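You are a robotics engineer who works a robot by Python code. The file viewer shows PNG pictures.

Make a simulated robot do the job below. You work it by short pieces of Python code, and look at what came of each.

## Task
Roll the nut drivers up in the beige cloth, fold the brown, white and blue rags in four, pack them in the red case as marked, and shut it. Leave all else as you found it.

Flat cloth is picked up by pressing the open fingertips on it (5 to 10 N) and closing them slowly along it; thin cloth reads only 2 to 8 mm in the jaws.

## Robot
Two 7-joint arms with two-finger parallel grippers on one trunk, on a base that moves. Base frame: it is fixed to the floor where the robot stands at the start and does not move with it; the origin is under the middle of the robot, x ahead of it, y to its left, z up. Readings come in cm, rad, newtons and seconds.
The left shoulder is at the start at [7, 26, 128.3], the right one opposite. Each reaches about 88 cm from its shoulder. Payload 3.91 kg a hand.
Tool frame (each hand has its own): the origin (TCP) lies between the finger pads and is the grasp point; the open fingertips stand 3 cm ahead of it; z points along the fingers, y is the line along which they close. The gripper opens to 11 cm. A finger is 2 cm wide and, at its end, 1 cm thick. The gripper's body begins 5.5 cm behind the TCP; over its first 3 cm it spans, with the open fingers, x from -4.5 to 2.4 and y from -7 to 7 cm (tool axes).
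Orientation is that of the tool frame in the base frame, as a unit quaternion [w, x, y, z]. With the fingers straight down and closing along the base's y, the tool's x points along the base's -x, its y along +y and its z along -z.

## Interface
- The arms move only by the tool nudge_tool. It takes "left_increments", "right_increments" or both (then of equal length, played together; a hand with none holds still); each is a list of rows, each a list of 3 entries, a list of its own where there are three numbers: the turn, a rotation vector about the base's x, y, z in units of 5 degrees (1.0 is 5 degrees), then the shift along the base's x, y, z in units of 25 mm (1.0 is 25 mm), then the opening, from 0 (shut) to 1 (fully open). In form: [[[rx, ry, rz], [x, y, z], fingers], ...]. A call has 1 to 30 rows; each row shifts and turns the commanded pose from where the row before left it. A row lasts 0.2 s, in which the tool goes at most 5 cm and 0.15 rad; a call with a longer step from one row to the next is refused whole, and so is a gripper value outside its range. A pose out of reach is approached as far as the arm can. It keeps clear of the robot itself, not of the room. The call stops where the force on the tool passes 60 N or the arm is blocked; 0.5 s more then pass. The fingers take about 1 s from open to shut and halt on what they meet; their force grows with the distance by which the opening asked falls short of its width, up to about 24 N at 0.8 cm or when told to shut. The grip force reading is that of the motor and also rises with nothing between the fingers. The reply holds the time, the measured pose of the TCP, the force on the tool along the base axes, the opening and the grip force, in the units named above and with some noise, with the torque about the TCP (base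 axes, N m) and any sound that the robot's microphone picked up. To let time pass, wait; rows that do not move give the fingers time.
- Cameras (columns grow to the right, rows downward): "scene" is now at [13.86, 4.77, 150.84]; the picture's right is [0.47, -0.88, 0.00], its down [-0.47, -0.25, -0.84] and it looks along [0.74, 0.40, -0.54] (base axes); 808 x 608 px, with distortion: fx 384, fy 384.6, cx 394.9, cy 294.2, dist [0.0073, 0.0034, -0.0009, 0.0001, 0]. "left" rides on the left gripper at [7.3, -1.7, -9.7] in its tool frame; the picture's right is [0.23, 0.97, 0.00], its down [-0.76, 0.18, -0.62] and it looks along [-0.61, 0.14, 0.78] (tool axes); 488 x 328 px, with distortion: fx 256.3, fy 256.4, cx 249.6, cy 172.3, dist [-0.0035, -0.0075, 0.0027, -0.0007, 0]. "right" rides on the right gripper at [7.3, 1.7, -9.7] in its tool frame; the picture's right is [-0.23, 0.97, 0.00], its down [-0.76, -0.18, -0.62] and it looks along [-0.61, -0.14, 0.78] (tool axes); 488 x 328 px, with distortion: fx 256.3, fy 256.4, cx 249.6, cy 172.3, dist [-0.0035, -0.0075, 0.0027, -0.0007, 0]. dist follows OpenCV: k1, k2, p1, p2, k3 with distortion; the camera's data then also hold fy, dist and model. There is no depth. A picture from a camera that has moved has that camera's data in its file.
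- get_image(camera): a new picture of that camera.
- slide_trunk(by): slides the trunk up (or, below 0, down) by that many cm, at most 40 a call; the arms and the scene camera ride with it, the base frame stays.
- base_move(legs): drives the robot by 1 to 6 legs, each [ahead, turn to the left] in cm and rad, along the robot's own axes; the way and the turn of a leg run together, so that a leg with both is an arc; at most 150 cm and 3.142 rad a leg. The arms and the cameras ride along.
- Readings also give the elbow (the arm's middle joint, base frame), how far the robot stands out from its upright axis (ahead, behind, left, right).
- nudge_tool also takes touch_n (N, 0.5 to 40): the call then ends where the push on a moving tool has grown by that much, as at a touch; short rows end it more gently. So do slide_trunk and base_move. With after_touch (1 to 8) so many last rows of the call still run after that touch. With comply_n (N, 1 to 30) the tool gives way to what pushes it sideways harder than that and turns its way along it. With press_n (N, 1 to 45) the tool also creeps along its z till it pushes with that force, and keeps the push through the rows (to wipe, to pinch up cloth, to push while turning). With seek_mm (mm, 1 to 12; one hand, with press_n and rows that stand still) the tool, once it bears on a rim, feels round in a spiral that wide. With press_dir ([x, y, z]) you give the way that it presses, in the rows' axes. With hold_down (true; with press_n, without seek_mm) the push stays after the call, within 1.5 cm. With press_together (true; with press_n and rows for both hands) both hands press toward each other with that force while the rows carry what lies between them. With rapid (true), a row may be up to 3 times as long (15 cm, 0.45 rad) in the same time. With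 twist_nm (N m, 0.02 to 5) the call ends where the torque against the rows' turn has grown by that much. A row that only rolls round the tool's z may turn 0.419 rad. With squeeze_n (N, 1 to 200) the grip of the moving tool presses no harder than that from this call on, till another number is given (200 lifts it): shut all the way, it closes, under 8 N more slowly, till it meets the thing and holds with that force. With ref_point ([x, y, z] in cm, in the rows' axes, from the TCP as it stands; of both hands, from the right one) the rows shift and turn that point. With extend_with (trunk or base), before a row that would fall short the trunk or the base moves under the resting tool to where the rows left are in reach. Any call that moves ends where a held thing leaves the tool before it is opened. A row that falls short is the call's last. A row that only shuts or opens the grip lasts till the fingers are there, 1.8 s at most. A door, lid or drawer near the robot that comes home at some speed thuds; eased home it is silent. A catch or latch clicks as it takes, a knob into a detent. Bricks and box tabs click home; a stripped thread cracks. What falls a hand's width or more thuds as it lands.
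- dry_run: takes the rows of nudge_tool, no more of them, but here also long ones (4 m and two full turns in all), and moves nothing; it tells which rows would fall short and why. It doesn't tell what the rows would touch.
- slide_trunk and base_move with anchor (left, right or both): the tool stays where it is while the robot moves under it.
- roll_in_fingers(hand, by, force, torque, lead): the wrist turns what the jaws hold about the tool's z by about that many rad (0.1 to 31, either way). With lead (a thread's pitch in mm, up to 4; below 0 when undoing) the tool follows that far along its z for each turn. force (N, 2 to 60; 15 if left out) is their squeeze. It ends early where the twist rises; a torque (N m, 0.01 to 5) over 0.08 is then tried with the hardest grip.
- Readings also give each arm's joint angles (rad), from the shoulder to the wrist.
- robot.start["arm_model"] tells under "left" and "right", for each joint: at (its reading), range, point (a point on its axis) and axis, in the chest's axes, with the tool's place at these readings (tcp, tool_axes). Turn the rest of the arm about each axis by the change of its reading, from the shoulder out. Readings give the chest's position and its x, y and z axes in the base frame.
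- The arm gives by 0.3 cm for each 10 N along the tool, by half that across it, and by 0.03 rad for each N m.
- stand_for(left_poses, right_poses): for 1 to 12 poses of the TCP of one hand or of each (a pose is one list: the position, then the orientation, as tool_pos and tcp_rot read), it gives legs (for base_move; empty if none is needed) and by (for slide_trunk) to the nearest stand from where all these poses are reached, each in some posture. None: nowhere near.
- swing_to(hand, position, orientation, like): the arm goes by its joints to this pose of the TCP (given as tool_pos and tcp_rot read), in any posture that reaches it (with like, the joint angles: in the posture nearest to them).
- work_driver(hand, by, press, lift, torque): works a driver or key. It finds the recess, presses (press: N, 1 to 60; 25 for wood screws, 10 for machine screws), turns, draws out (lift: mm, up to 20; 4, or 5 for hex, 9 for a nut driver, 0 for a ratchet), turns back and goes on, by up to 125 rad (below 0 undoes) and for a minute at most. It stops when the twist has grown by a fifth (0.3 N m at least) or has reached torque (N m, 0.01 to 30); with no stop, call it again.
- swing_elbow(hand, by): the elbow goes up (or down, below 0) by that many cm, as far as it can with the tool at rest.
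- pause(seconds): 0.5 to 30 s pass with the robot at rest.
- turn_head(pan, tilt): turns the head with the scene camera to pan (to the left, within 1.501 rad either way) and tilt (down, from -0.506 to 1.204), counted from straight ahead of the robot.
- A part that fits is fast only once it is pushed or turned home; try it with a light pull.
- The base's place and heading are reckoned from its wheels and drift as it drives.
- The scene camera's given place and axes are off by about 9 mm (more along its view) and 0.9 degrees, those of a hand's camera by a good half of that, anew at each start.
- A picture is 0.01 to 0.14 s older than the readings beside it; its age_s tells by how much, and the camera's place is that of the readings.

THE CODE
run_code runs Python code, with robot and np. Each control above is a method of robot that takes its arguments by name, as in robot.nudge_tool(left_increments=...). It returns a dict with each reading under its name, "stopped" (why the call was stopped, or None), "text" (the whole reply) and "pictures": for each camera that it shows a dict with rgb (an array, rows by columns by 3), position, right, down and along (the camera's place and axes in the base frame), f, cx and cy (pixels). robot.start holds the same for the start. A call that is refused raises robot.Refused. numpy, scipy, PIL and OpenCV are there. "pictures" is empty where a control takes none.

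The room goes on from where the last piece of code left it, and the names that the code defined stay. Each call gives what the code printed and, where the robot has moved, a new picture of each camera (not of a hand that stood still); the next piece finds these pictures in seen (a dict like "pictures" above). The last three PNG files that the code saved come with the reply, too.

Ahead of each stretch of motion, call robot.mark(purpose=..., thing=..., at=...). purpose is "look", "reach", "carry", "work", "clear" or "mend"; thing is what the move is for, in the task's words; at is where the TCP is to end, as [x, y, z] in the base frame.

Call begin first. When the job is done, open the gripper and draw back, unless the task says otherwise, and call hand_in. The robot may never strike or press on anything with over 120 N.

Request:
begin()

```text
The code runs in /workdir/runs/start0.
time: 0.0
left_tool_pos: [40.96, 48.31, 121.3]
left_tcp_rot: [0.0, 0.0, 1.0, 0.0]
left_contact_force: [0.0, 0.0, 0.0]
left_torque: [0.0, 0.0, 0.0]
left_opening: 11.0
left_finger_force: 0.1
left_joint angles: [-0.283, 2.293, 0.286, 1.969, -1.192, 0.593, 2.297]
left_elbow: [17.0, 53.8, 152.1]
right_tool_pos: [45.65, 1.79, 119.64]
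right_tcp_rot: [0.0, 0.0, 1.0, 0.0]
right_contact_force: [0.0, 0.0, 0.0]
right_torque: [0.0, 0.0, 0.0]
right_opening: 11.0
right_finger_force: 0.1
right_joint angles: [2.494, -0.159, -2.281, 1.751, -0.541, 0.759, -2.731]
right_elbow: [30.9, -17.7, 156.6]
trunk travel left (down, up): [-79.3, 14.7]
robot x, y, heading: [-0.42, -0.34, 0.001]
stands out: [51.0, 28.0, 62.0, 32.0]
chest position: [0.02, 0.03, 128.28]
chest axes: [[1.0, 0.0, -0.0002], [0.0, 1.0, -0.0002], [0.0002, 0.0002, 1.0]]
head pan, tilt: [0.492, 0.564]
at 0 s; pictures: scene, right, left
```

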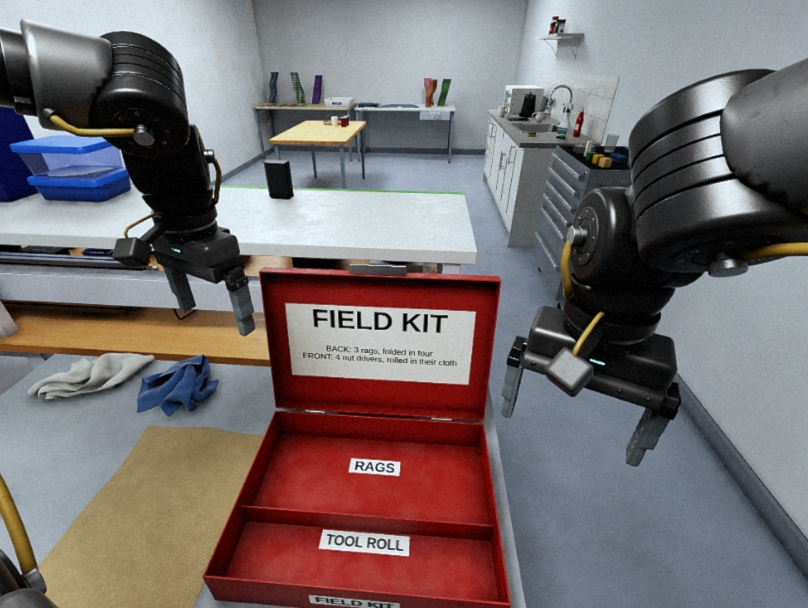

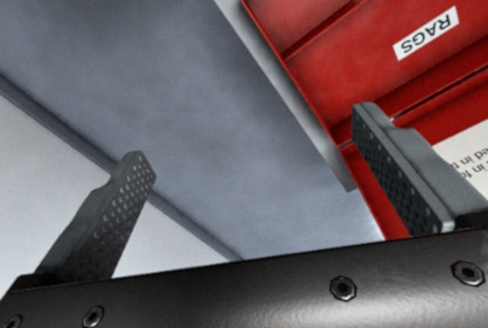

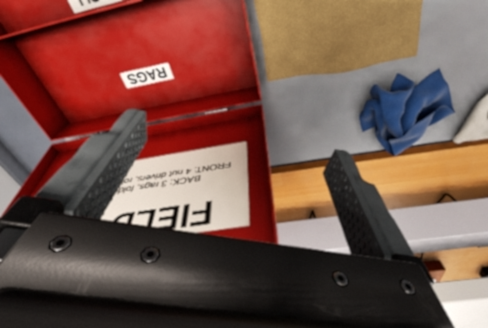

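```python
import numpy as np, cv2, json
from PIL import Image
print(robot.start.keys())
p=robot.start['pictures']['scene']
print({k:v for k,v in p.items() if k!='rgb'})
print(robot.start['arm_model'])
S0=robot.start['pictures']
robot.mark(purpose="look", thing="the table with cloth, rags and nut drivers", at=[41,48,121])
r=robot.turn_head(pan=1.1, tilt=0.8)
print(r['text'])
```

```text
dict_keys(['stopped', 'text', 'time', 'left_tool_pos', 'left_tcp_rot', 'left_contact_force', 'left_torque', 'left_opening', 'left_finger_force', 'left_joint angles', 'left_elbow', 'right_tool_pos', 'right_tcp_rot', 'right_contact_force', 'right_torque', 'right_opening', 'right_finger_force', 'right_joint angles', 'right_elbow', 'trunk travel left (down, up)', 'robot x, y, heading', 'stands out', 'chest position', 'chest axes', 'head pan, tilt', 'pictures', 'arm_model'])
{'position': array([ 13.86,   4.77, 150.84]), 'right': array([ 4.722e-01, -8.815e-01,  1.000e-04]), 'down': array([-0.4716, -0.2527, -0.8449]), 'along': array([ 0.7448,  0.3988, -0.535 ]), 'f': 384.0, 'cx': 394.9, 'cy': 294.2, 'fy': 384.6, 'dist': array([ 0.0073,  0.0034, -0.0009,  0.0001,  0.    ]), 'model': 'radial', 'age_s': 0.041}
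{'left': {'at': [-0.28292, 2.29284, 0.28571, 1.96856, -1.19276, 0.59376, 2.29633], 'range': [[-1.15192, 2.96706], [-0.40143, 2.56563], [-2.56563, 2.56563], [0.03491, 2.51327], [-1.46608, 1.46608], [-2.00713, 2.00713], [-3.00197, 3.00197]], 'point': [[6.98, 18.75, 0.01], [6.98, 25.99, 0.01], [9.07, 34.5, 7.22], [17.0, 53.8, 23.84], [38.02, 44.99, 18.48], [40.9, 48.24, 12.06], [40.91, 48.24, 6.56]], 'axis': [[0.0, -1.0, -0.0002], [0.9603, 0.0001, -0.279], [-0.1844, -0.7503, -0.6348], [0.0698, 0.6343, -0.7699], [-0.5497, -0.6196, -0.5602], [-0.7479, 0.6638, -0.0003], [-0.0009, -0.0005, 1.0]], 'slides': [False, False, False, False, False, False, False], 'tcp': [40.92, 48.25, -6.94], 'tool_axes': [[-1.0, 0.0004, -0.0009], [0.0004, 1.0, 0.0005], [0.0009, 0.0005, -1.0]]}, 'right': {'at': [2.49477, -0.1597, -2.28202, 1.75004, -0.54123, 0.75904, -2.73074], 'range': [[-1.15192, 2.96706], [-0.40143, 2.56563], [-2.56563, 2.56563], [0.03491, 2.51327], [-1.46608, 1.46608], [-2.00713, 2.00713], [-3.00197, 3.00197]], 'point': [[6.98, -18.81, 0.0], [6.98, -26.04, 0.0], [13.73, -24.24, 8.95], [30.88, -17.72, 28.3], [40.72, -0.39, 16.01], [45.61, 1.73, 10.38], [45.61, 1.73, 4.88]], 'axis': [[0.0, -1.0, -0.0002], [0.7981, 0.0001, -0.6025], [0.5948, 0.1588, 0.788], [-0.6672, 0.6444, 0.3737], [0.6652, 0.2896, 0.6882], [-0.3991, 0.9169, -0.0001], [0.0, -0.0001, -1.0]], 'slides': [False, False, False, False, False, False, False], 'tcp': [45.61, 1.73, -8.62], 'tool_axes': [[-1.0, 0.0002, 0.0], [0.0002, 1.0, -0.0001], [0.0, -0.0001, -1.0]]}}
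time: 1.4
left_tool_pos: [40.96, 48.31, 121.3]
left_tcp_rot: [0.0, 0.0, 1.0, 0.0]
left_contact_force: [0.0, 0.1, 0.1]
left_torque: [-0.01, 0.0, 0.0]
left_opening: 11.0
left_finger_force: 0.1
left_joint angles: [-0.283, 2.293, 0.286, 1.969, -1.192, 0.593, 2.297]
left_elbow: [17.0, 53.8, 152.1]
right_tool_pos: [45.65, 1.79, 119.64]
right_tcp_rot: [0.0, 0.0, 1.0, 0.0]
right_contact_force: [0.2, 0.0, 0.0]
right_torque: [0.01, 0.02, 0.0]
right_opening: 11.0
right_finger_force: 0.1
right_joint angles: [2.494, -0.159, -2.283, 1.751, -0.541, 0.759, -2.731]
right_elbow: [30.9, -17.7, 156.6]
trunk travel left (down, up): [-79.3, 14.7]
robot x, y, heading: [-0.42, -0.34, 0.001]
stands out: [51.0, 28.0, 62.0, 32.0]
chest position: [0.02, 0.03, 128.28]
chest axes: [[1.0, 0.0, -0.0002], [0.0, 1.0, -0.0003], [0.0002, 0.0003, 1.0]]
head pan, tilt: [1.098, 0.799]
at 1 s; pictures: scene
```

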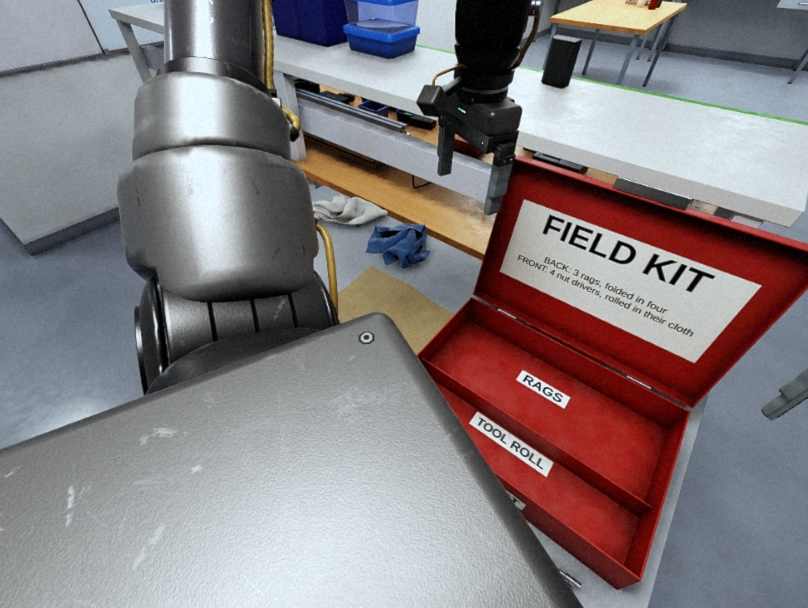

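```python
def ray(p,u,v):
    K=np.array([[p['f'],0,p['cx']],[0,p.get('fy',p['f']),p['cy']],[0,0,1]])
    xy=cv2.undistortPoints(np.array([[[u,v]]],float),K,np.array(p['dist'],float))[0,0]
    d=np.array(p['right'])*xy[0]+np.array(p['down'])*xy[1]+np.array(p['along'])
    return np.array(p['position'],float), d/np.linalg.norm(d)
def onz(p,u,v,z):
    o,d=ray(p,u,v); return o+d*(z-o[2])/d[2]
def proj(p,X):
    X=np.atleast_2d(np.array(X,float))-p['position']
    c=np.stack([X@p['right'],X@p['down'],X@p['along']],1)
    K=np.array([[p['f'],0,p['cx']],[0,p.get('fy',p['f']),p['cy']],[0,0,1]])
    uv,_=cv2.projectPoints(c,np.zeros(3),np.zeros(3),K,np.array(p['dist'],float))
    return uv[:,0]
def tri(*obs):
    A=np.zeros((3,3));b=np.zeros(3);R=[]
    for p,u,v in obs:
        o,d=ray(p,u,v);M=np.eye(3)-np.outer(d,d);A+=M;b+=M@o;R.append((o,M))
    X=np.linalg.solve(A,b)
    return X.round(2),[round(float(np.linalg.norm(M@(X-o))),2) for o,M in R]
def crop(p,x0,y0,x1,y1,s=3,name='c.png',grid=20):
    im=Image.fromarray(p['rgb'][y0:y1,x0:x1]).resize(((x1-x0)*s,(y1-y0)*s),Image.BICUBIC)
    a=np.array(im).copy()
    if grid:
        for x in range((x0//grid+1)*grid,x1,grid):
            X=int((x-x0+.5)*s);cv2.line(a,(X,0),(X,8),(0,255,0),1);cv2.putText(a,str(x),(X-12,20),0,0.4,(0,255,0),1)
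        for y in range((y0//grid+1)*grid,y1,grid):
            Y=int((y-y0+.5)*s);cv2.line(a,(0,Y),(8,Y),(0,255,0),1);cv2.putText(a,str(y),(10,Y+4),0,0.4,(0,255,0),1)
    Image.fromarray(a).save(name)
S1=seen['scene']
s0=S0['scene'];l0=S0['left'];r0=S0['right']
print('RAGS',tri((s0,375,467),(l0,147,76),(r0,427,33),(S1,543,390)))
print('cloth corner',tri((s0,150,427),(l0,416,54),(S1,373,266)))
print('blue tip',tri((s0,138,410),(l0,396,155)))
crop(s0,0,250,540,608,2,'c1.png')
crop(S1,380,380,808,608,2,'c2.png')
```

```text
RAGS (array([53.65, 30.68, 80.09]), [0.45, 0.63, 0.75, 0.67])
cloth corner (array([38.6 , 79.76, 79.79]), [0.44, 0.17, 0.52])
blue tip (array([ 33.39,  52.27, 116.58]), [7.51, 7.51])
at 1 s; pictures: c1.png, c2.png
```

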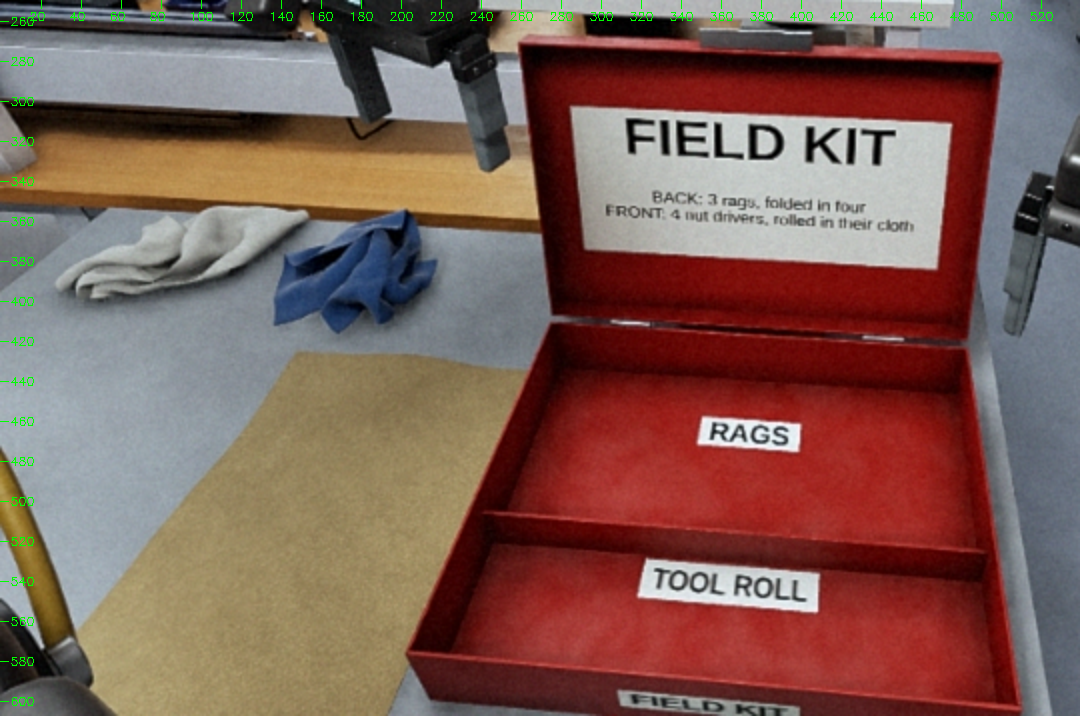

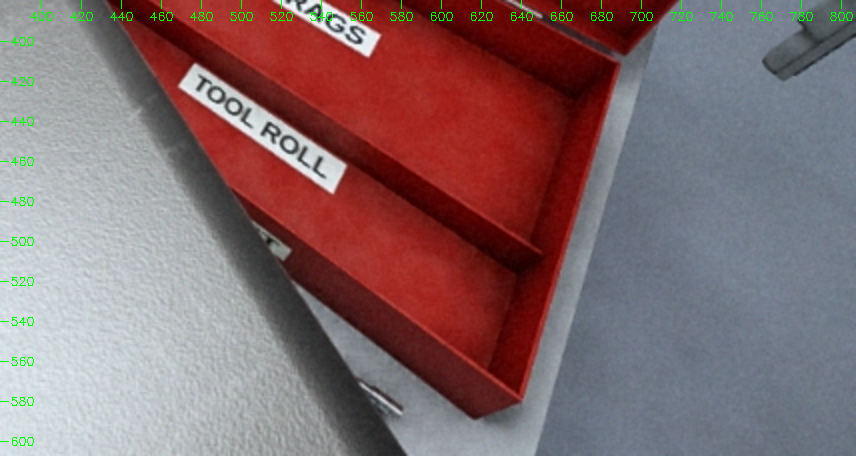

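```python
for n,(u,v) in dict(tabR1=(525,608),tabR2=(490,395),tabback1=(42,355),tabback2=(270,366),tabL=(0,392),c1=(148,427),c2=(262,435),c3=(40,563),c4=(192,608),c5=(205,580),white=(90,375),blue=(178,385)).items():
    print(n,onz(s0,u,v,79.8).round(1))
for n,(u,v) in dict(tabR1=(647,608),tabR2=(707,398),casebot=(617,589),drv=(580,586)).items():
    print(n,onz(S1,u,v,79.8).round(1))
print('case BR top',tri((s0,484,424),(S1,689,411),(r0,334,153)))
print('case BL top',tri((s0,276,411),(S1,473,297),(l0,262,104)))
print('case FL top',tri((s0,204,576),(S1,417,355)))
for z in (86,88,90):
  print(z,[onz(s0,u,v,z).round(1) for u,v in [(204,576),(276,411),(484,424),(509,604),(243,506),(494,526)]],onz(S1,640,579,z).round(1))
```

```text
tabR1 [44.2 -1.2 79.8]
tabR2 [83.2 15.5 79.8]
tabback1 [ 39.4 128.4  79.8]
tabback2 [65.5 70.2 79.8]
tabL [ 27.7 121.7  79.8]
c1 [37.9 80.1 79.8]
c2 [48.3 56.2 79.8]
c3 [13.1 70.1 79.8]
c4 [20.6 43.  79.8]
c5 [23.9 44.3 79.8]
white [ 41.1 108.7  79.8]
blue [49.4 85.6 79.8]
tabR1 [43.  -2.3 79.8]
tabR2 [81.2 14.2 79.8]
casebot [41.   1.  79.8]
drv [36.6  3.6 79.8]
case BR top (array([72.48, 13.94, 82.83]), [0.75, 0.26, 0.75])
case BL top (array([51.89, 53.46, 85.94]), [0.64, 0.22, 0.45])
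case FL top (array([ 17.29,  19.56, 126.97]), [1.14, 1.14])
86 [array([23.3, 41.4, 86. ]), array([51.2, 53.5, 86. ]), array([68.8, 13.4, 86. ]), array([40.9,  1.3, 86. ]), array([33.3, 44.2, 86. ]), array([50.1,  6. , 86. ])] [41.7  1.  86. ]
88 [array([23. , 40.3, 88. ]), array([50., 52., 88.]), array([67.1, 13.1, 88. ]), array([40.1,  1.4, 88. ]), array([32.7, 43. , 88. ]), array([49.,  6., 88.])] [40.7  1.2 88. ]
90 [array([22.7, 39.1, 90. ]), array([48.9, 50.5, 90. ]), array([65.4, 12.9, 90. ]), array([39.3,  1.6, 90. ]), array([32.1, 41.8, 90. ]), array([47.8,  5.9, 90. ])] [39.6  1.5 90. ]
at 1 s; pictures: none, as the robot has not moved
```

```python
r=robot.turn_head(pan=0.4, tilt=1.15)
```

```text
at 3 s; pictures: scene
```

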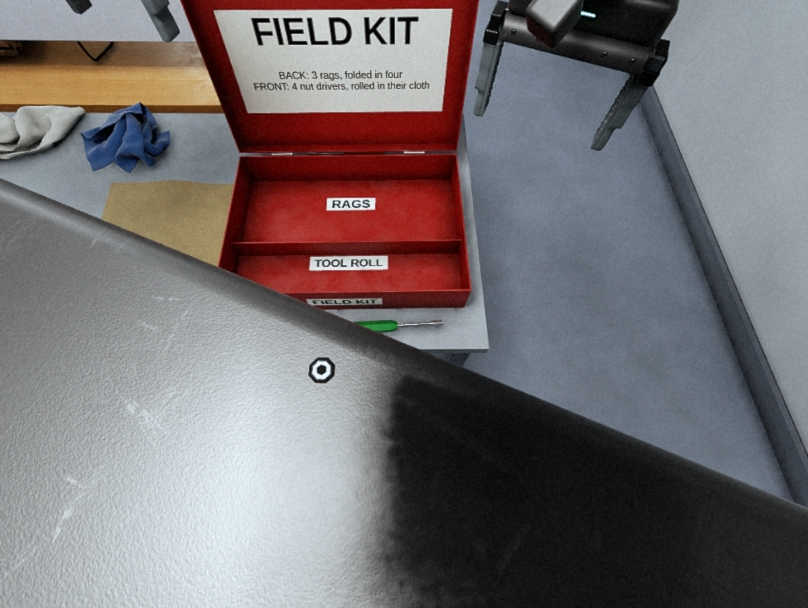

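```python
S2=seen['scene']
print({k:v for k,v in S2.items() if k!='rgb'})
for n,(u,v) in dict(FR=(488,350),F2=(420,351),BR=(465,118),back1=(90,113),back2=(215,113),drvtip=(442,323),drvh=(365,327),caseFRb=(466,307),caseFLb=(320,309),c1=(111,183),c2=(232,185)).items():
    print(n,onz(S2,u,v,79.8).round(1))
crop(S2,200,100,520,380,3,'c1.png')
```

```text
{'position': array([ 11.  ,   2.57, 145.86]), 'right': array([ 3.894e-01, -9.211e-01,  2.000e-04]), 'down': array([-0.8407, -0.3555, -0.4085]), 'along': array([ 0.3763,  0.1589, -0.9128]), 'f': 384.0, 'cx': 394.9, 'cy': 294.2, 'fy': 384.6, 'dist': array([ 0.0073,  0.0034, -0.0009,  0.0001,  0.    ]), 'model': 'radial', 'age_s': 0.034}
FR [34.7 -5.3 79.8]
F2 [29.8  5.7 79.8]
BR [86.6 16.5 79.8]
back1 [53.2 98.5 79.8]
back2 [64.9 71.7 79.8]
drvtip [36.3  3.9 79.8]
drvh [30.1 16.5 79.8]
caseFRb [41.   0.9 79.8]
caseFLb [30.1 25.7 79.8]
c1 [38.5 80.4 79.8]
c2 [48.2 56.4 79.8]
at 3 s; pictures: c1.png
```

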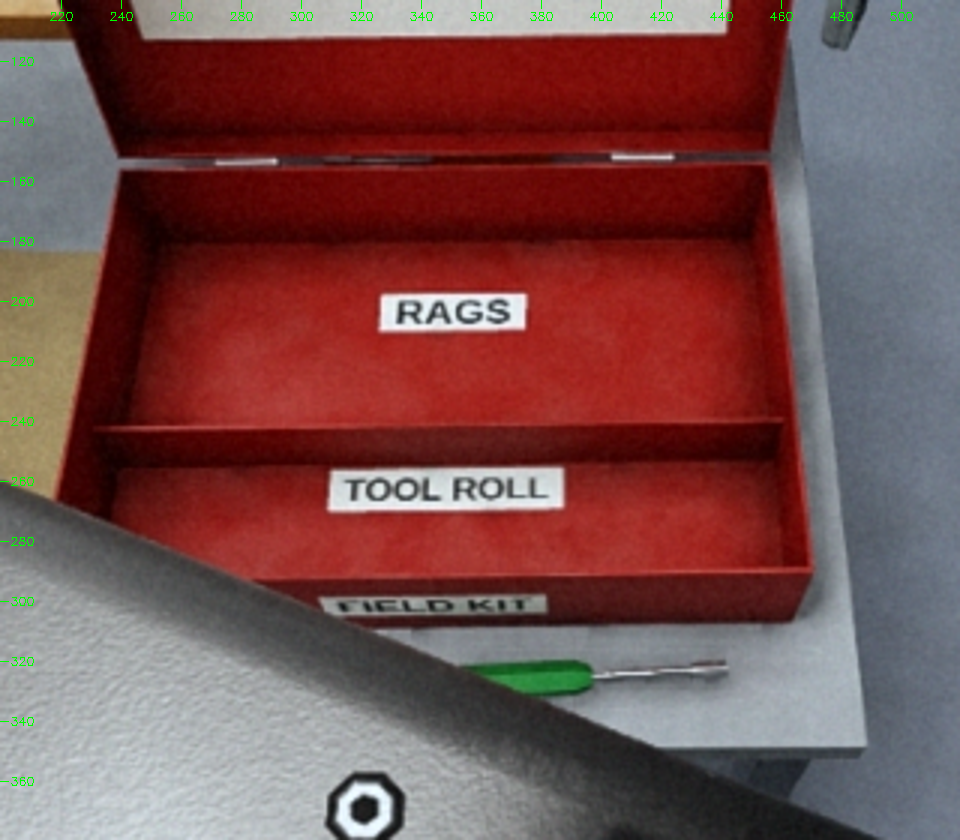

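```python
TH=0.405; FR=np.array([34.7,-5.3])
def toT(p): 
    d=np.array(p[:2])-FR; return np.array([d[0]*np.cos(TH)+d[1]*np.sin(TH),-d[0]*np.sin(TH)+d[1]*np.cos(TH)]+list(p[2:]))
def toB(q):
    return np.array([FR[0]+q[0]*np.cos(TH)-q[1]*np.sin(TH),FR[1]+q[0]*np.sin(TH)+q[1]*np.cos(TH)]+list(q[2:]))
def simlegs(st,legs):
    x,y,h=st
    for a,t in legs:
        if abs(t)<1e-6: x+=a*np.cos(h);y+=a*np.sin(h)
        else: R=a/t;x+=R*(np.sin(h+t)-np.sin(h));y-=R*(np.cos(h+t)-np.cos(h));h+=t
        print(toT([x,y]).round(1),round(h-TH,3))
    return x,y,h
print('partition',toT(onz(S1,27,253,0)),toT(onz(S1,120,220,0)))
legs=[[-18,0.6],[0,1.35],[42,0],[17,-1.545]]
simlegs(r['robot x, y, heading'],legs)
```

```text
partition [-21.16363243 304.48374745   0.        ] [ 29.1280609  297.14978771   0.        ]
[-48.   20.2] 0.196
[-48.   20.2] 1.546
[-46.9  62.2] 1.546
[-35.9  73. ] 0.001
at 3 s; pictures: none, as the robot has not moved
```

```python
robot.mark(purpose="reach", thing="the beige cloth and the nut drivers", at=[float(x) for x in toB([5,120,121])])
r=robot.base_move(legs=legs)
print(r['stopped'], r['robot x, y, heading'], toT(r['robot x, y, heading'][:2]))
r=robot.turn_head(pan=0.0, tilt=0.8)
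print(r['text'])
```

```text
None [-27.24, 46.83, 0.383] [-36.3890045   72.31832998]
time: 15.8
left_tool_pos: [-7.3, 107.06, 121.26]
left_tcp_rot: [0.0, -0.192, 0.981, 0.0]
left_contact_force: [0.0, 0.4, -0.2]
left_torque: [-0.07, 0.01, -0.01]
left_opening: 11.0
left_finger_force: 0.0
left_joint angles: [-0.284, 2.293, 0.286, 1.97, -1.192, 0.593, 2.299]
left_elbow: [-31.5, 103.2, 152.1]
right_tool_pos: [14.5, 65.81, 119.61]
right_tcp_rot: [0.0, -0.192, 0.981, 0.0]
right_contact_force: [0.2, 0.2, 0.0]
right_torque: [-0.04, 0.03, 0.0]
right_opening: 11.0
right_finger_force: 0.0
right_joint angles: [2.494, -0.161, -2.281, 1.749, -0.543, 0.759, -2.731]
right_elbow: [8.2, 42.2, 156.5]
trunk travel left (down, up): [-79.3, 14.7]
robot x, y, heading: [-27.23, 46.83, 0.384]
stands out: [51.0, 28.0, 62.0, 32.0]
chest position: [-27.11, 46.98, 128.28]
chest axes: [[0.9267, 0.3759, -0.0001], [-0.3759, 0.9267, -0.0003], [0.0, 0.0003, 1.0]]
head pan, tilt: [-0.002, 0.801]
at 16 s; pictures: scene, right, left
```

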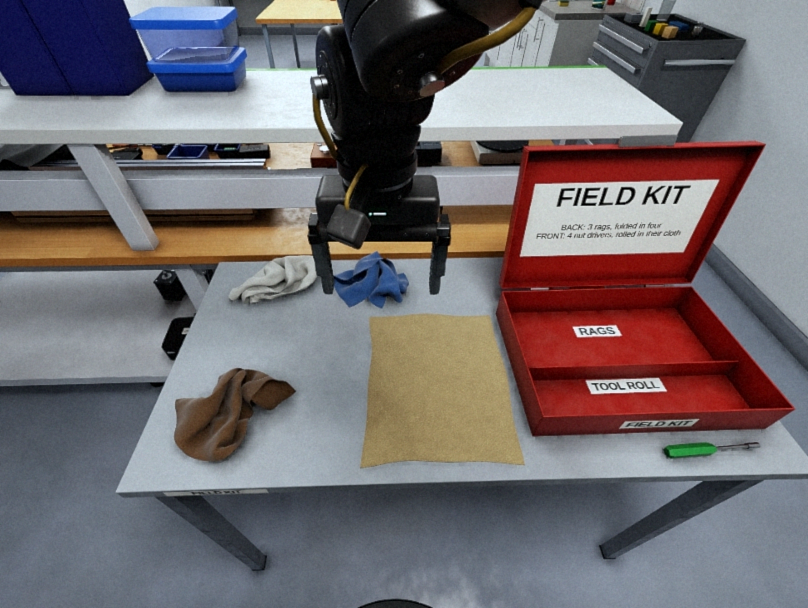

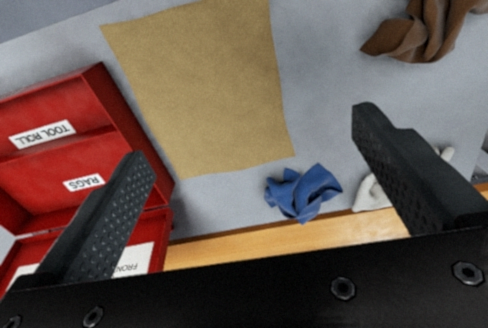

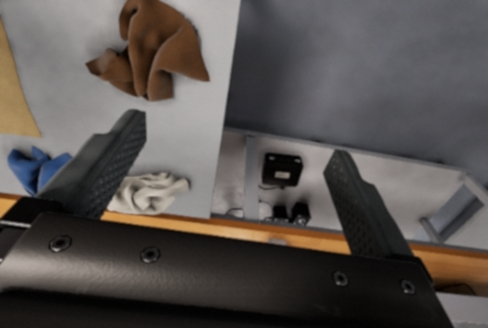

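```python
A=dict(seen)
crop(A['scene'],110,340,330,510,5,'c1.png')
crop(A['scene'],200,230,440,330,5,'c2.png')
crop(A['scene'],520,0,808,160,4,'c3.png')
```

```text
at 16 s; pictures: c1.png, c2.png, c3.png
```

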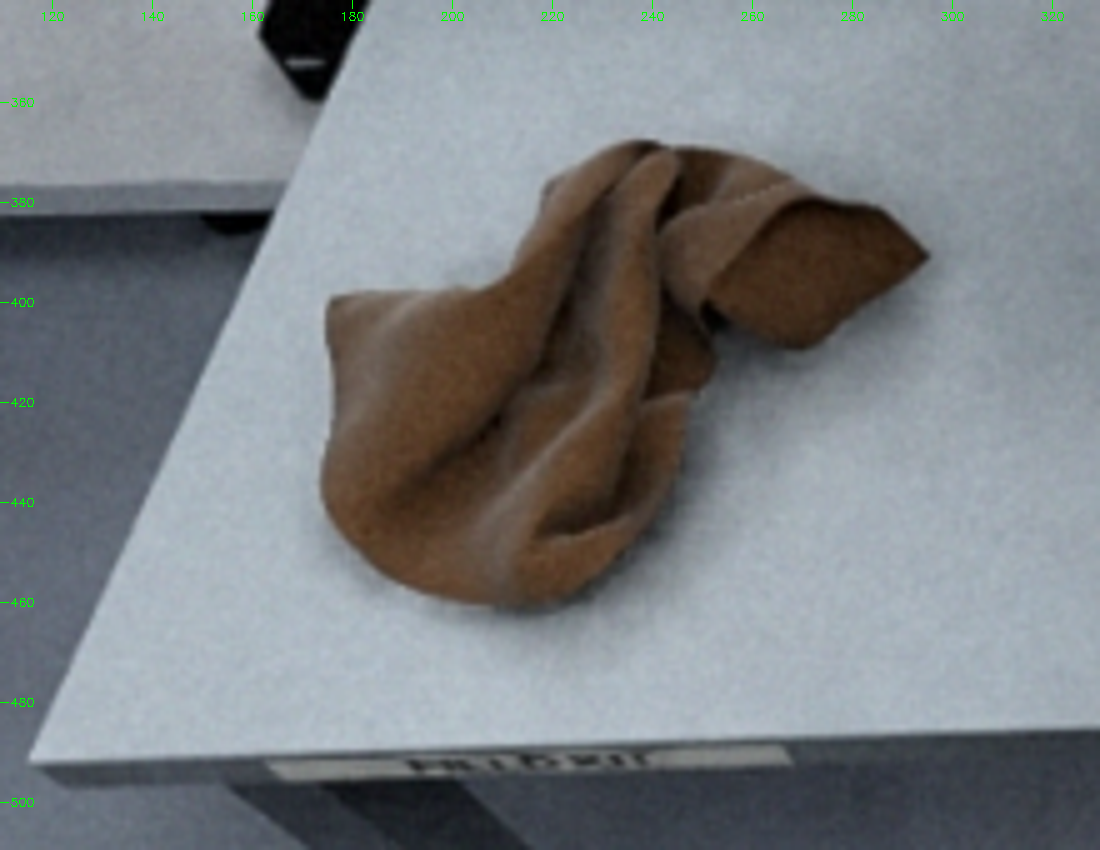

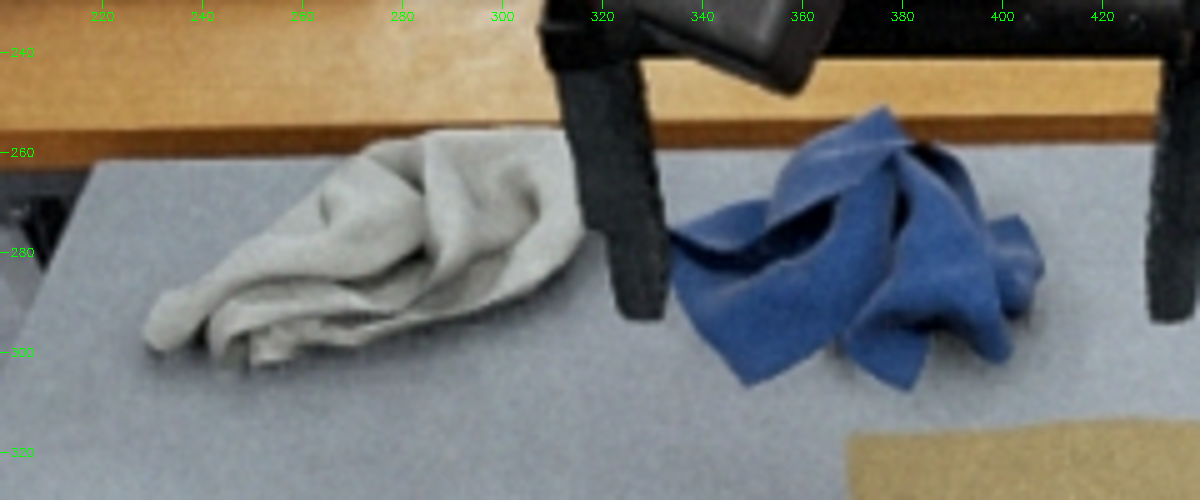

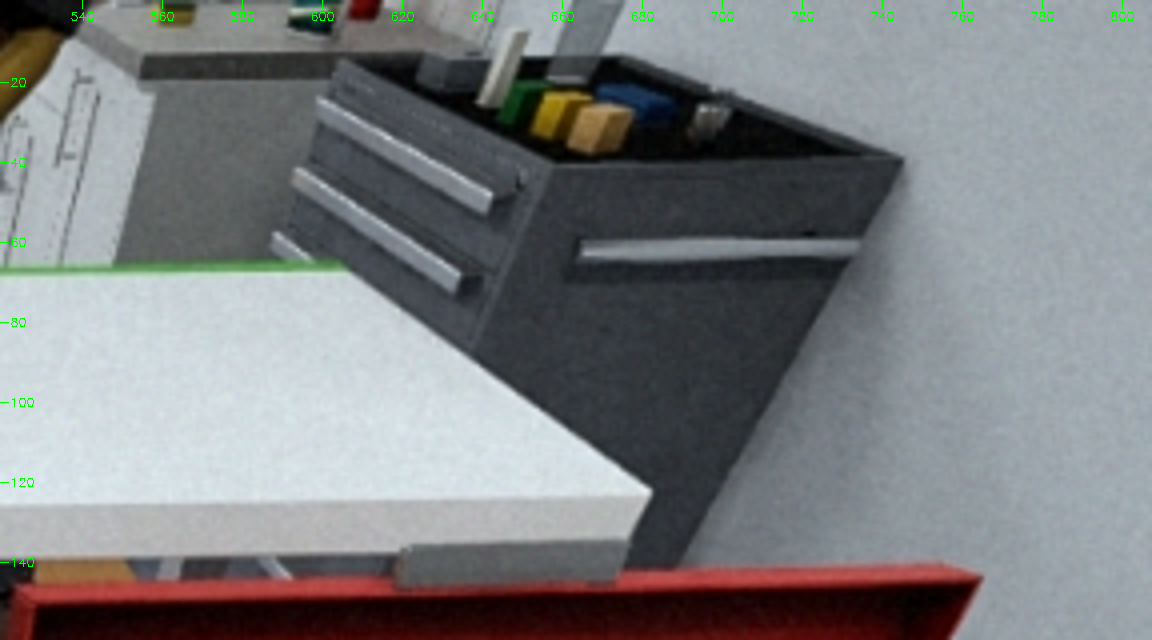

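```python
def cropa(p,x0,y0,x1,y1,s=3,gain=1.0):
    im=Image.fromarray(np.clip(p['rgb'][y0:y1,x0:x1]*gain,0,255).astype(np.uint8)).resize(((x1-x0)*s,(y1-y0)*s),Image.BICUBIC)
    return np.array(im)
a=np.vstack([cropa(S2,230,135,480,170,5,1.6),cropa(s0,260,395,510,440,5,1.6),cropa(A['scene'],480,270,730,305,5,1.6),cropa(l0,30,85,280,150,5,1.4)])
Image.fromarray(a).save('c1.png')
crop(A['right'],0,150,260,300,4,'c2.png')
crop(r0,240,60,488,260,4,'c3.png')
```

```text
at 16 s; pictures: c1.png, c2.png, c3.png
```

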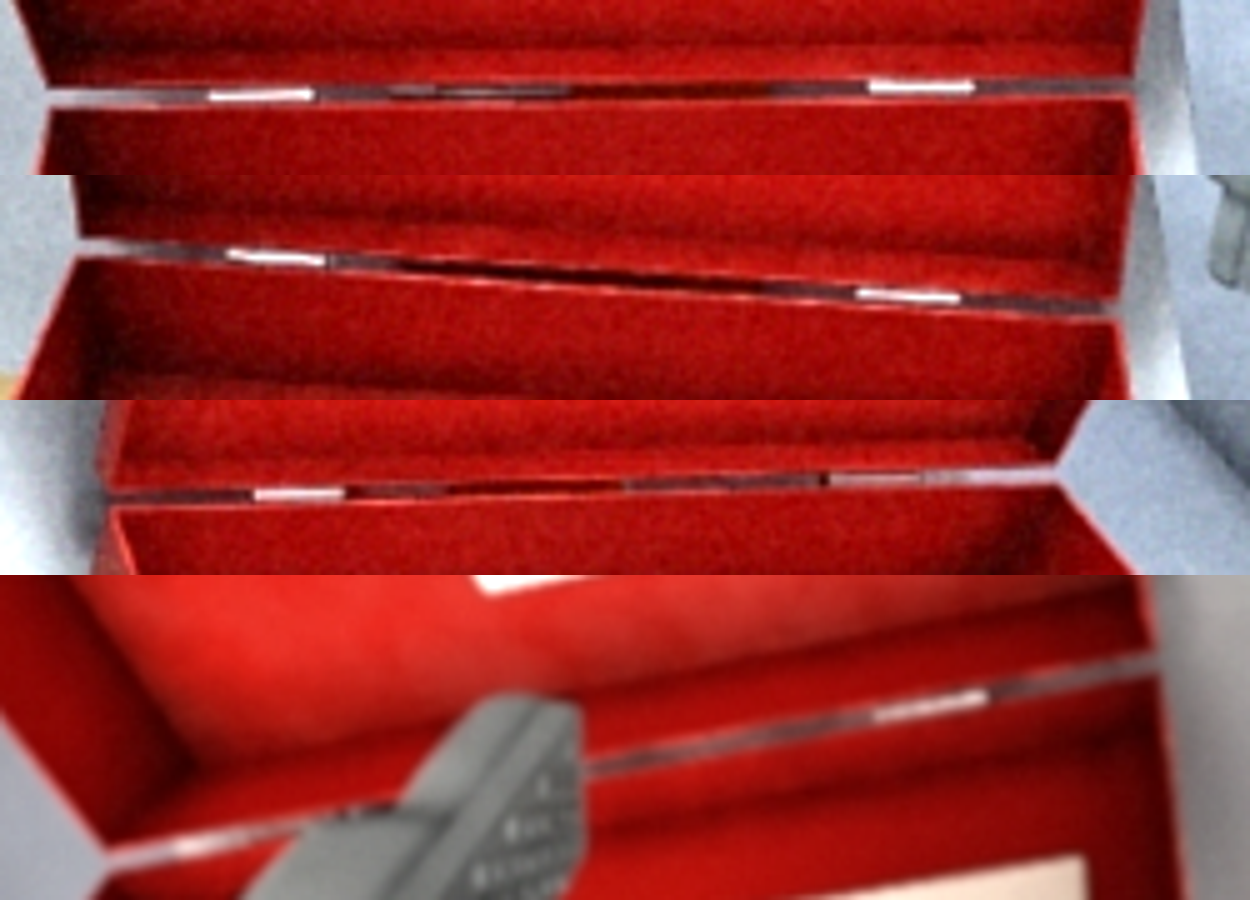

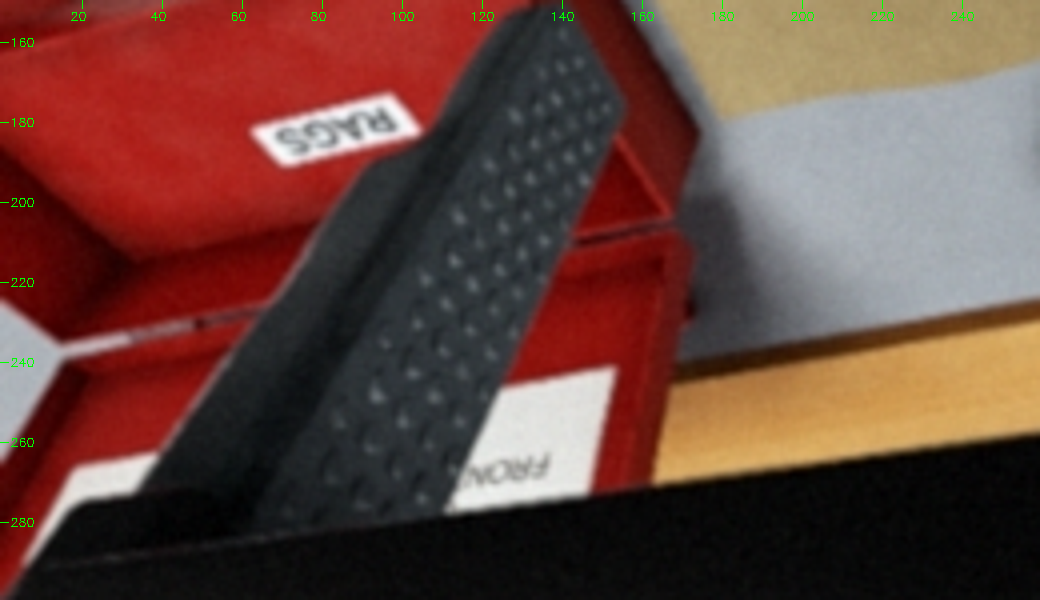

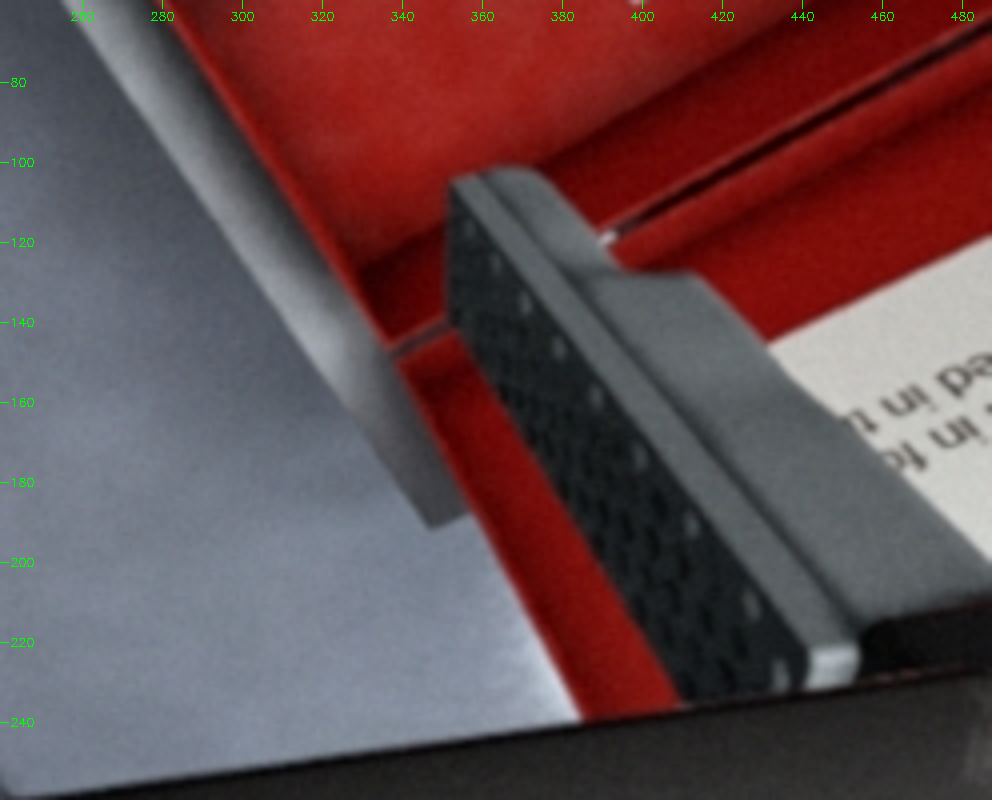

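```python
sa,la,ra=A['scene'],A['left'],A['right']
def P(x): return np.round(toT(x),1)
for n,(u,v) in dict(FL=(116,492),F2=(808,473),BL=(219,261.5),B2=(500,257),cFL=(360,468),cFR=(525,464),cBL=(369,317),cBR=(492,316),caseFLb=(533,436),caseFRb=(763,429),g0=(665,451),g1=(760,445)).items():
    print(n,P(onz(sa,u,v,79.8)))
print('cloth FR',tri((sa,525,464),(ra,100,25)))
print('cloth BL',tri((sa,369,317),(ra,294,155),(la,41,137)))
print('cloth BR',tri((sa,492,316),(ra,179,179)))
print('brown tip',tri((sa,295,391),(ra,360,50),(la,85,64)))
print('table BL',tri((sa,219,261.5),(la,210,219)))
X,e=tri((sa,524,147),(s0,260,269),(S1,514,156));print('lid TL',P(X),e)
X,e=tri((sa,765,143),(s0,500,277));print('lid TR',P(X),e)
X,e=tri((sa,501,290),(s0,276,411));print('case BL top',P(X),e)
X,e=tri((sa,692,286),(s0,484,424));print('case BR top',P(X),e)
X,e=tri((sa,531,418),(s0,204,576));print('case FL top',P(X),e)
X,e=tri((sa,795,409),(S2,470,289));print('case FR top',P(X),e)
X,e=tri((sa,682,122),(s0,476,252));print('shelf corner front right top',P(X),e)
X,e=tri((sa,605,66),(s0,464,193));print('shelf corner back right top',P(X),e)
crop(sa,460,120,808,480,3,'c1.png')
```

```text
FL [ -0.2 117.9  79.8]
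F2 [ 0.6  1.3 79.8]
BL [ 57.8 118.2  79.8]
B2 [58.1 41.5 79.8]
cFL [ 2.7 77.7 79.8]
cFR [ 2.8 48.9 79.8]
cBL [37.1 77.  79.8]
cBR [36.8 47.9 79.8]
caseFLb [ 7.7 46.1 79.8]
caseFRb [ 8.4  3.5 79.8]
g0 [ 4.6 23.5 79.8]
g1 [ 5.4  6.1 79.8]
cloth FR (array([18.23, 40.61, 79.52]), [0.12, 0.12])
cloth BL (array([39.65, 80.57, 78.93]), [0.41, 0.18, 0.24])
cloth BR (array([52.22, 53.24, 77.71]), [0.45, 0.45])
brown tip (array([15.13, 85.5 , 80.86]), [0.46, 0.18, 0.56])
table BL (array([ 42.22, 127.38,  78.76]), [0.14, 0.14])
lid TL [ 44.5  47.4 117.1] [0.15, 0.11, 0.1]
lid TR [ 44.5   4.2 117.4] [0.08, 0.08]
case BL top [37.6 47.1 87.3] [0.29, 0.29]
case BR top [37.9  4.  87.4] [0.25, 0.25]
case FL top [ 8.3 47.7 85.4] [0.16, 0.16]
case FR top [ 8.1  4.  88. ] [0.0, 0.0]
shelf corner front right top [ 64.1   6.1 113. ] [0.28, 0.28]
shelf corner back right top [107.    6.  112.6] [0.09, 0.09]
at 16 s; pictures: c1.png
```

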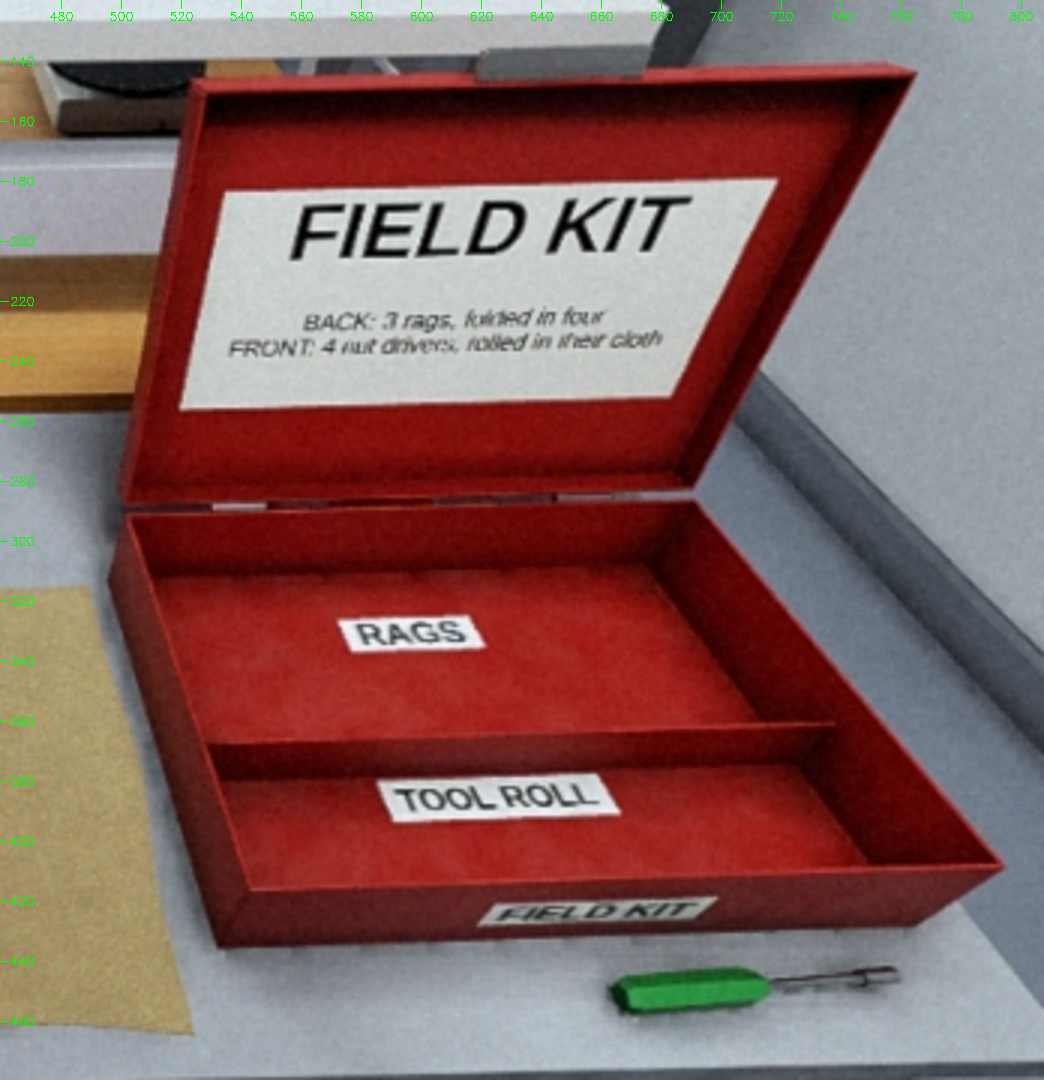

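```python
from scipy.spatial.transform import Rotation as Rot, Slerp
from scipy.optimize import least_squares
AM=robot.start['arm_model']
RTB=Rot.from_rotvec([0,0,TH]).as_matrix()   # table axes -> base axes
ST={'r':r}
def q2R(q): return Rot.from_quat([q[1],q[2],q[3],q[0]]).as_matrix()
def R2q(R): q=Rot.from_matrix(R).as_quat(); return [float(q[3]),float(q[0]),float(q[1]),float(q[2])]
def fk_chest(h,q):
    m=AM[h];R=np.eye(3);t=np.zeros(3);pts=[]
    for i in range(7):
        p=np.array(m['point'][i]);pts.append(R@p+t)
        a=np.array(m['axis'][i]);Ri=Rot.from_rotvec(a/np.linalg.norm(a)*(q[i]-m['at'][i])).as_matrix()
        t=t+R@(p-Ri@p);R=R@Ri
    return R@np.array(m['tcp'])+t,R@np.array(m['tool_axes']).T,np.array(pts)
def chest(r=None):
    r=r or ST['r']
    return toT(r['chest position']),RTB.T@np.array(r['chest axes']).T
def mkchest(u,v,h,z): return np.array([u,v,z],float),Rot.from_rotvec([0,0,h]).as_matrix()
def fk(h,q,ch=None):
    c,C=ch or chest();p,R,pts=fk_chest(h,q);return c+C@p,C@R,c+pts@C.T
def ik(h,p,R,q0,ch=None,w=0.3):
    rg=np.array(AM[h]['range']);lo=rg[:,0]+0.04;hi=rg[:,1]-0.04;q0=np.clip(q0,lo+1e-3,hi-1e-3)
    def f(q):
        P_,R_,_=fk(h,q,ch);return np.r_[P_-p,20*Rot.from_matrix(R_@R.T).as_rotvec(),w*(q-q0)]
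    s=least_squares(f,q0,bounds=(lo,hi),max_nfev=60);e=f(s.x)
    return s.x,np.linalg.norm(e[:3]),np.linalg.norm(e[3:6])/20
def pose(h,r=None):
    r=r or ST['r'];return toT(r[h+'_tool_pos']),RTB.T@q2R(r[h+'_tcp_rot'])
def joints(h): return np.array(ST['r'][h+'_joint angles'])
R0=np.array([[-1,0,0],[0,1,0],[0,0,-1.]]).T
def ori(yaw=0,fwd=0,left=0):
    # yaw (deg, about z) of the straight-down hand; then fingers lean forward (+u) by fwd and toward +v by left
    rv=np.radians([left,-fwd,0]);return Rot.from_rotvec(rv).as_matrix()@Rot.from_rotvec([0,0,np.radians(yaw)]).as_matrix()@R0
def show(r=None,hs=('left','right')):
    r=r or ST['r']
    print('t',r['time'],'stopped',r['stopped'],'base',toT(r['robot x, y, heading'][:2]).round(1),round(r['robot x, y, heading'][2]-TH,3),'chest z',r['chest position'][2])
    for h in hs:
        p,R=pose(h,r);print(h,p.round(2),'z',R[:,2].round(2),'y',R[:,1].round(2),'F',(RTB.T@np.array(r[h+'_contact_force'])).round(1),'open',r[h+'_opening'],'gf',r[h+'_finger_force'],'q',np.round(r[h+'_joint angles'],2),'elb',toT(r[h+'_elbow']).round(0))
    ex=[l for l in r['text'].split('\n') if not l.startswith(('time','left_','right_','trunk','robot x','stands','chest','head'))]
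    if ex: print(ex)
show()
for h in ('left','right'):
    p,R,pts=fk(h,joints(h));print(p.round(2),pts.round(0).tolist())
    for yaw in (-135,-90,-45,0,45,90,135,180):
        q=joints(h);p0,_=pose(h)
        tp=np.array([15,75 if h=='left' else 55,83.])
        for s in np.linspace(0,1,8)[1:]:
            q,e,er=ik(h,p0+(tp-p0)*s,ori(yaw*s),q,mkchest(-28,62,0,122))
        print(h,yaw,q.round(2),round(e,2),round(er,3))
```

```text
t 15.8 stopped None base [-36.4  72.3] -0.021 chest z 128.28
left [  5.67 119.82 121.26] z [ 0.  0. -1.] y [0.02 1.   0.  ] F [ 0.2  0.4 -0.2] open 11.0 gf 0.0 q [-0.28  2.29  0.29  1.97 -1.19  0.59  2.3 ] elb [-18. 126. 152.]
right [  9.45  73.32 119.61] z [ 0.  0. -1.] y [0.02 1.   0.  ] F [0.3 0.1 0. ] open 11.0 gf 0.0 q [ 2.49 -0.16 -2.28  1.75 -0.54  0.76 -2.73] elb [ -6.  54. 156.]
[  5.64 119.81 121.27] [[-29.0, 91.0, 128.0], [-29.0, 98.0, 128.0], [-26.0, 107.0, 135.0], [-18.0, 126.0, 152.0], [3.0, 117.0, 147.0], [6.0, 120.0, 140.0], [6.0, 120.0, 135.0]]
left -135 [-1.11  2.53  0.57  2.26 -0.43 -0.12  0.58] 12.44 0.346
left -90 [-1.11  2.53  0.57  2.26 -0.43 -0.12  1.36] 12.44 0.346
left -45 [-1.11  2.53  0.57  2.26 -0.43 -0.12  2.15] 12.44 0.346
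left 0 [-1.11  2.53  0.57  2.26 -0.43 -0.12  2.93] 12.44 0.346
left 45 [-1.11  2.53  0.19  2.35  0.11 -0.38  2.96] 12.7 0.688
left 90 [-1.11  2.48 -0.12  2.47  0.63 -0.56  2.96] 16.72 1.011
left 135 [-1.11  2.53  0.51  1.34 -1.43  1.37  2.96] 33.18 1.44
left 180 [-1.11  2.53 -0.01  1.42 -1.43  1.97  2.96] 37.58 1.704
[  9.42  73.28 119.63] [[-30.0, 53.0, 128.0], [-30.0, 46.0, 128.0], [-23.0, 48.0, 137.0], [-6.0, 54.0, 157.0], [4.0, 71.0, 144.0], [9.0, 73.0, 139.0], [9.0, 73.0, 133.0]]
right -135 [ 1.76 -0.03 -2.37  1.87 -0.75 -0.03 -0.55] 0.0 0.0
right -90 [ 1.8  -0.07 -2.45  1.88 -0.65 -0.02 -1.3 ] 0.0 0.0
right -45 [ 1.84 -0.12 -2.53  1.89 -0.56 -0.   -2.06] 0.0 0.0
right 0 [ 1.84 -0.12 -2.53  1.89 -0.56 -0.   -2.84] 0.0 0.0
right 45 [ 1.89 -0.36 -2.53  2.09 -0.73 -0.32 -2.96] 3.88 0.399
right 90 [ 1.62 -0.36 -2.53  2.44 -1.43 -1.01 -2.96] 8.2 0.653
right 135 [ 1.65 -0.36 -2.53  2.47 -1.43 -1.12 -2.96] 8.21 1.214
right 180 [ 1.69 -0.36 -2.53  2.47 -1.43 -1.27 -2.96] 8.43 1.903
at 16 s; pictures: none, as the robot has not moved
```

```python
def _rod(a,t):
    c,s=np.cos(t),np.sin(t);x,y,z=a
    return np.array([[c+x*x*(1-c),x*y*(1-c)-z*s,x*z*(1-c)+y*s],[y*x*(1-c)+z*s,c+y*y*(1-c),y*z*(1-c)-x*s],[z*x*(1-c)-y*s,z*y*(1-c)+x*s,c+z*z*(1-c)]])
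_M={h:dict(p=np.array(AM[h]['point']),a=np.array(AM[h]['axis'])/np.linalg.norm(AM[h]['axis'],axis=1)[:,None],at=np.array(AM[h]['at']),tcp=np.array(AM[h]['tcp']),T=Rot.from_matrix(np.array(AM[h]['tool_axes']).T).as_matrix(),rg=np.array(AM[h]['range'])) for h in AM}
def fkj(h,q,ch):
    m=_M[h];t,R=ch;pts=np.zeros((7,3));ax=np.zeros((7,3))
    for i in range(7):
        p=m['p'][i];pts[i]=R@p+t;ax[i]=R@m['a'][i];Ri=_rod(m['a'][i],q[i]-m['at'][i]);t=t+R@(p-Ri@p);R=R@Ri
    return R@m['tcp']+t,R@m['T'],pts,ax
def fk(h,q,ch=None): return fkj(h,q,ch or chest())[:3]
def ik(h,p,R,q0,ch=None,it=40,null=0.0):
    ch=ch or chest();rg=_M[h]['rg'];lo=rg[:,0]+0.04;hi=rg[:,1]-0.04;q=np.clip(np.array(q0,float),lo,hi);mid=(lo+hi)/2
    for k in range(it):
        P_,R_,pts,ax=fkj(h,q,ch);e=np.r_[p-P_,20*cv2.Rodrigues(R@R_.T)[0].ravel()]
        if np.linalg.norm(e)<0.01 and (null==0 or k>it-15): break
        J=np.vstack([np.cross(ax,P_-pts).T,20*ax.T]);free=np.ones(7,bool)
        for _ in range(3):
            Jf=J*free;Ji=Jf.T@np.linalg.inv(Jf@Jf.T+1.0*np.eye(6));dq=Ji@e
            if null and k<it-15: dq=dq+free*((np.eye(7)-Ji@Jf)@(-null*((q-mid)/(hi-mid))**5))
            b=((q<=lo+1e-6)&(dq<0))|((q>=hi-1e-6)&(dq>0))
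            if not (b&free).any(): break
            free&=~b
        dq*=min(1,0.4/max(1e-9,abs(dq).max()));q=np.clip(q+dq,lo,hi)
    P_,R_,pts,ax=fkj(h,q,ch)
    return q,np.linalg.norm(p-P_),np.linalg.norm(cv2.Rodrigues(R@R_.T)[0])
def margin(h,q): rg=_M[h]['rg'];return np.minimum(q-rg[:,0],rg[:,1]-q).min()
rng=np.random.default_rng(0)
def fams(h,p,R,ch=None,n=40):
    ch=ch or chest();rg=_M[h]['rg'];out=[]
    for i in range(n):
        q,e,er=ik(h,np.array(p,float),R,rng.uniform(rg[:,0],rg[:,1]),ch,it=70,null=0.3)
        if e<0.1 and er<0.01 and all(abs(q-o).max()>0.6 for o in out): out.append(q)
    out.sort(key=lambda q:-margin(h,q))
    for q in out: print('  ',q.round(2),'m',round(margin(h,q),2),'elb',fk(h,q,ch)[2][3].round(0))
    return out
for z in (128,115):
  for h,p in (('left',[15,75,83]),('right',[15,50,83])):
    print(z,h);fams(h,p,ori(0),mkchest(-28,62,0,z))
```

```text
128 left
   [ 1.17  0.35 -1.65  1.76 -1.43 -0.41  2.96] m 0.04 elb [ 13.  98. 113.]
128 right
115 left
   [ 1.86  0.21 -2.23  2.06 -0.92 -0.01 -2.96] m 0.04 elb [ 15.  94. 124.]
115 right
   [ 1.8   0.23 -2.13  2.05 -1.02 -0.02 -2.96] m 0.04 elb [ 16.  30. 122.]
at 16 s; pictures: none, as the robot has not moved
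```

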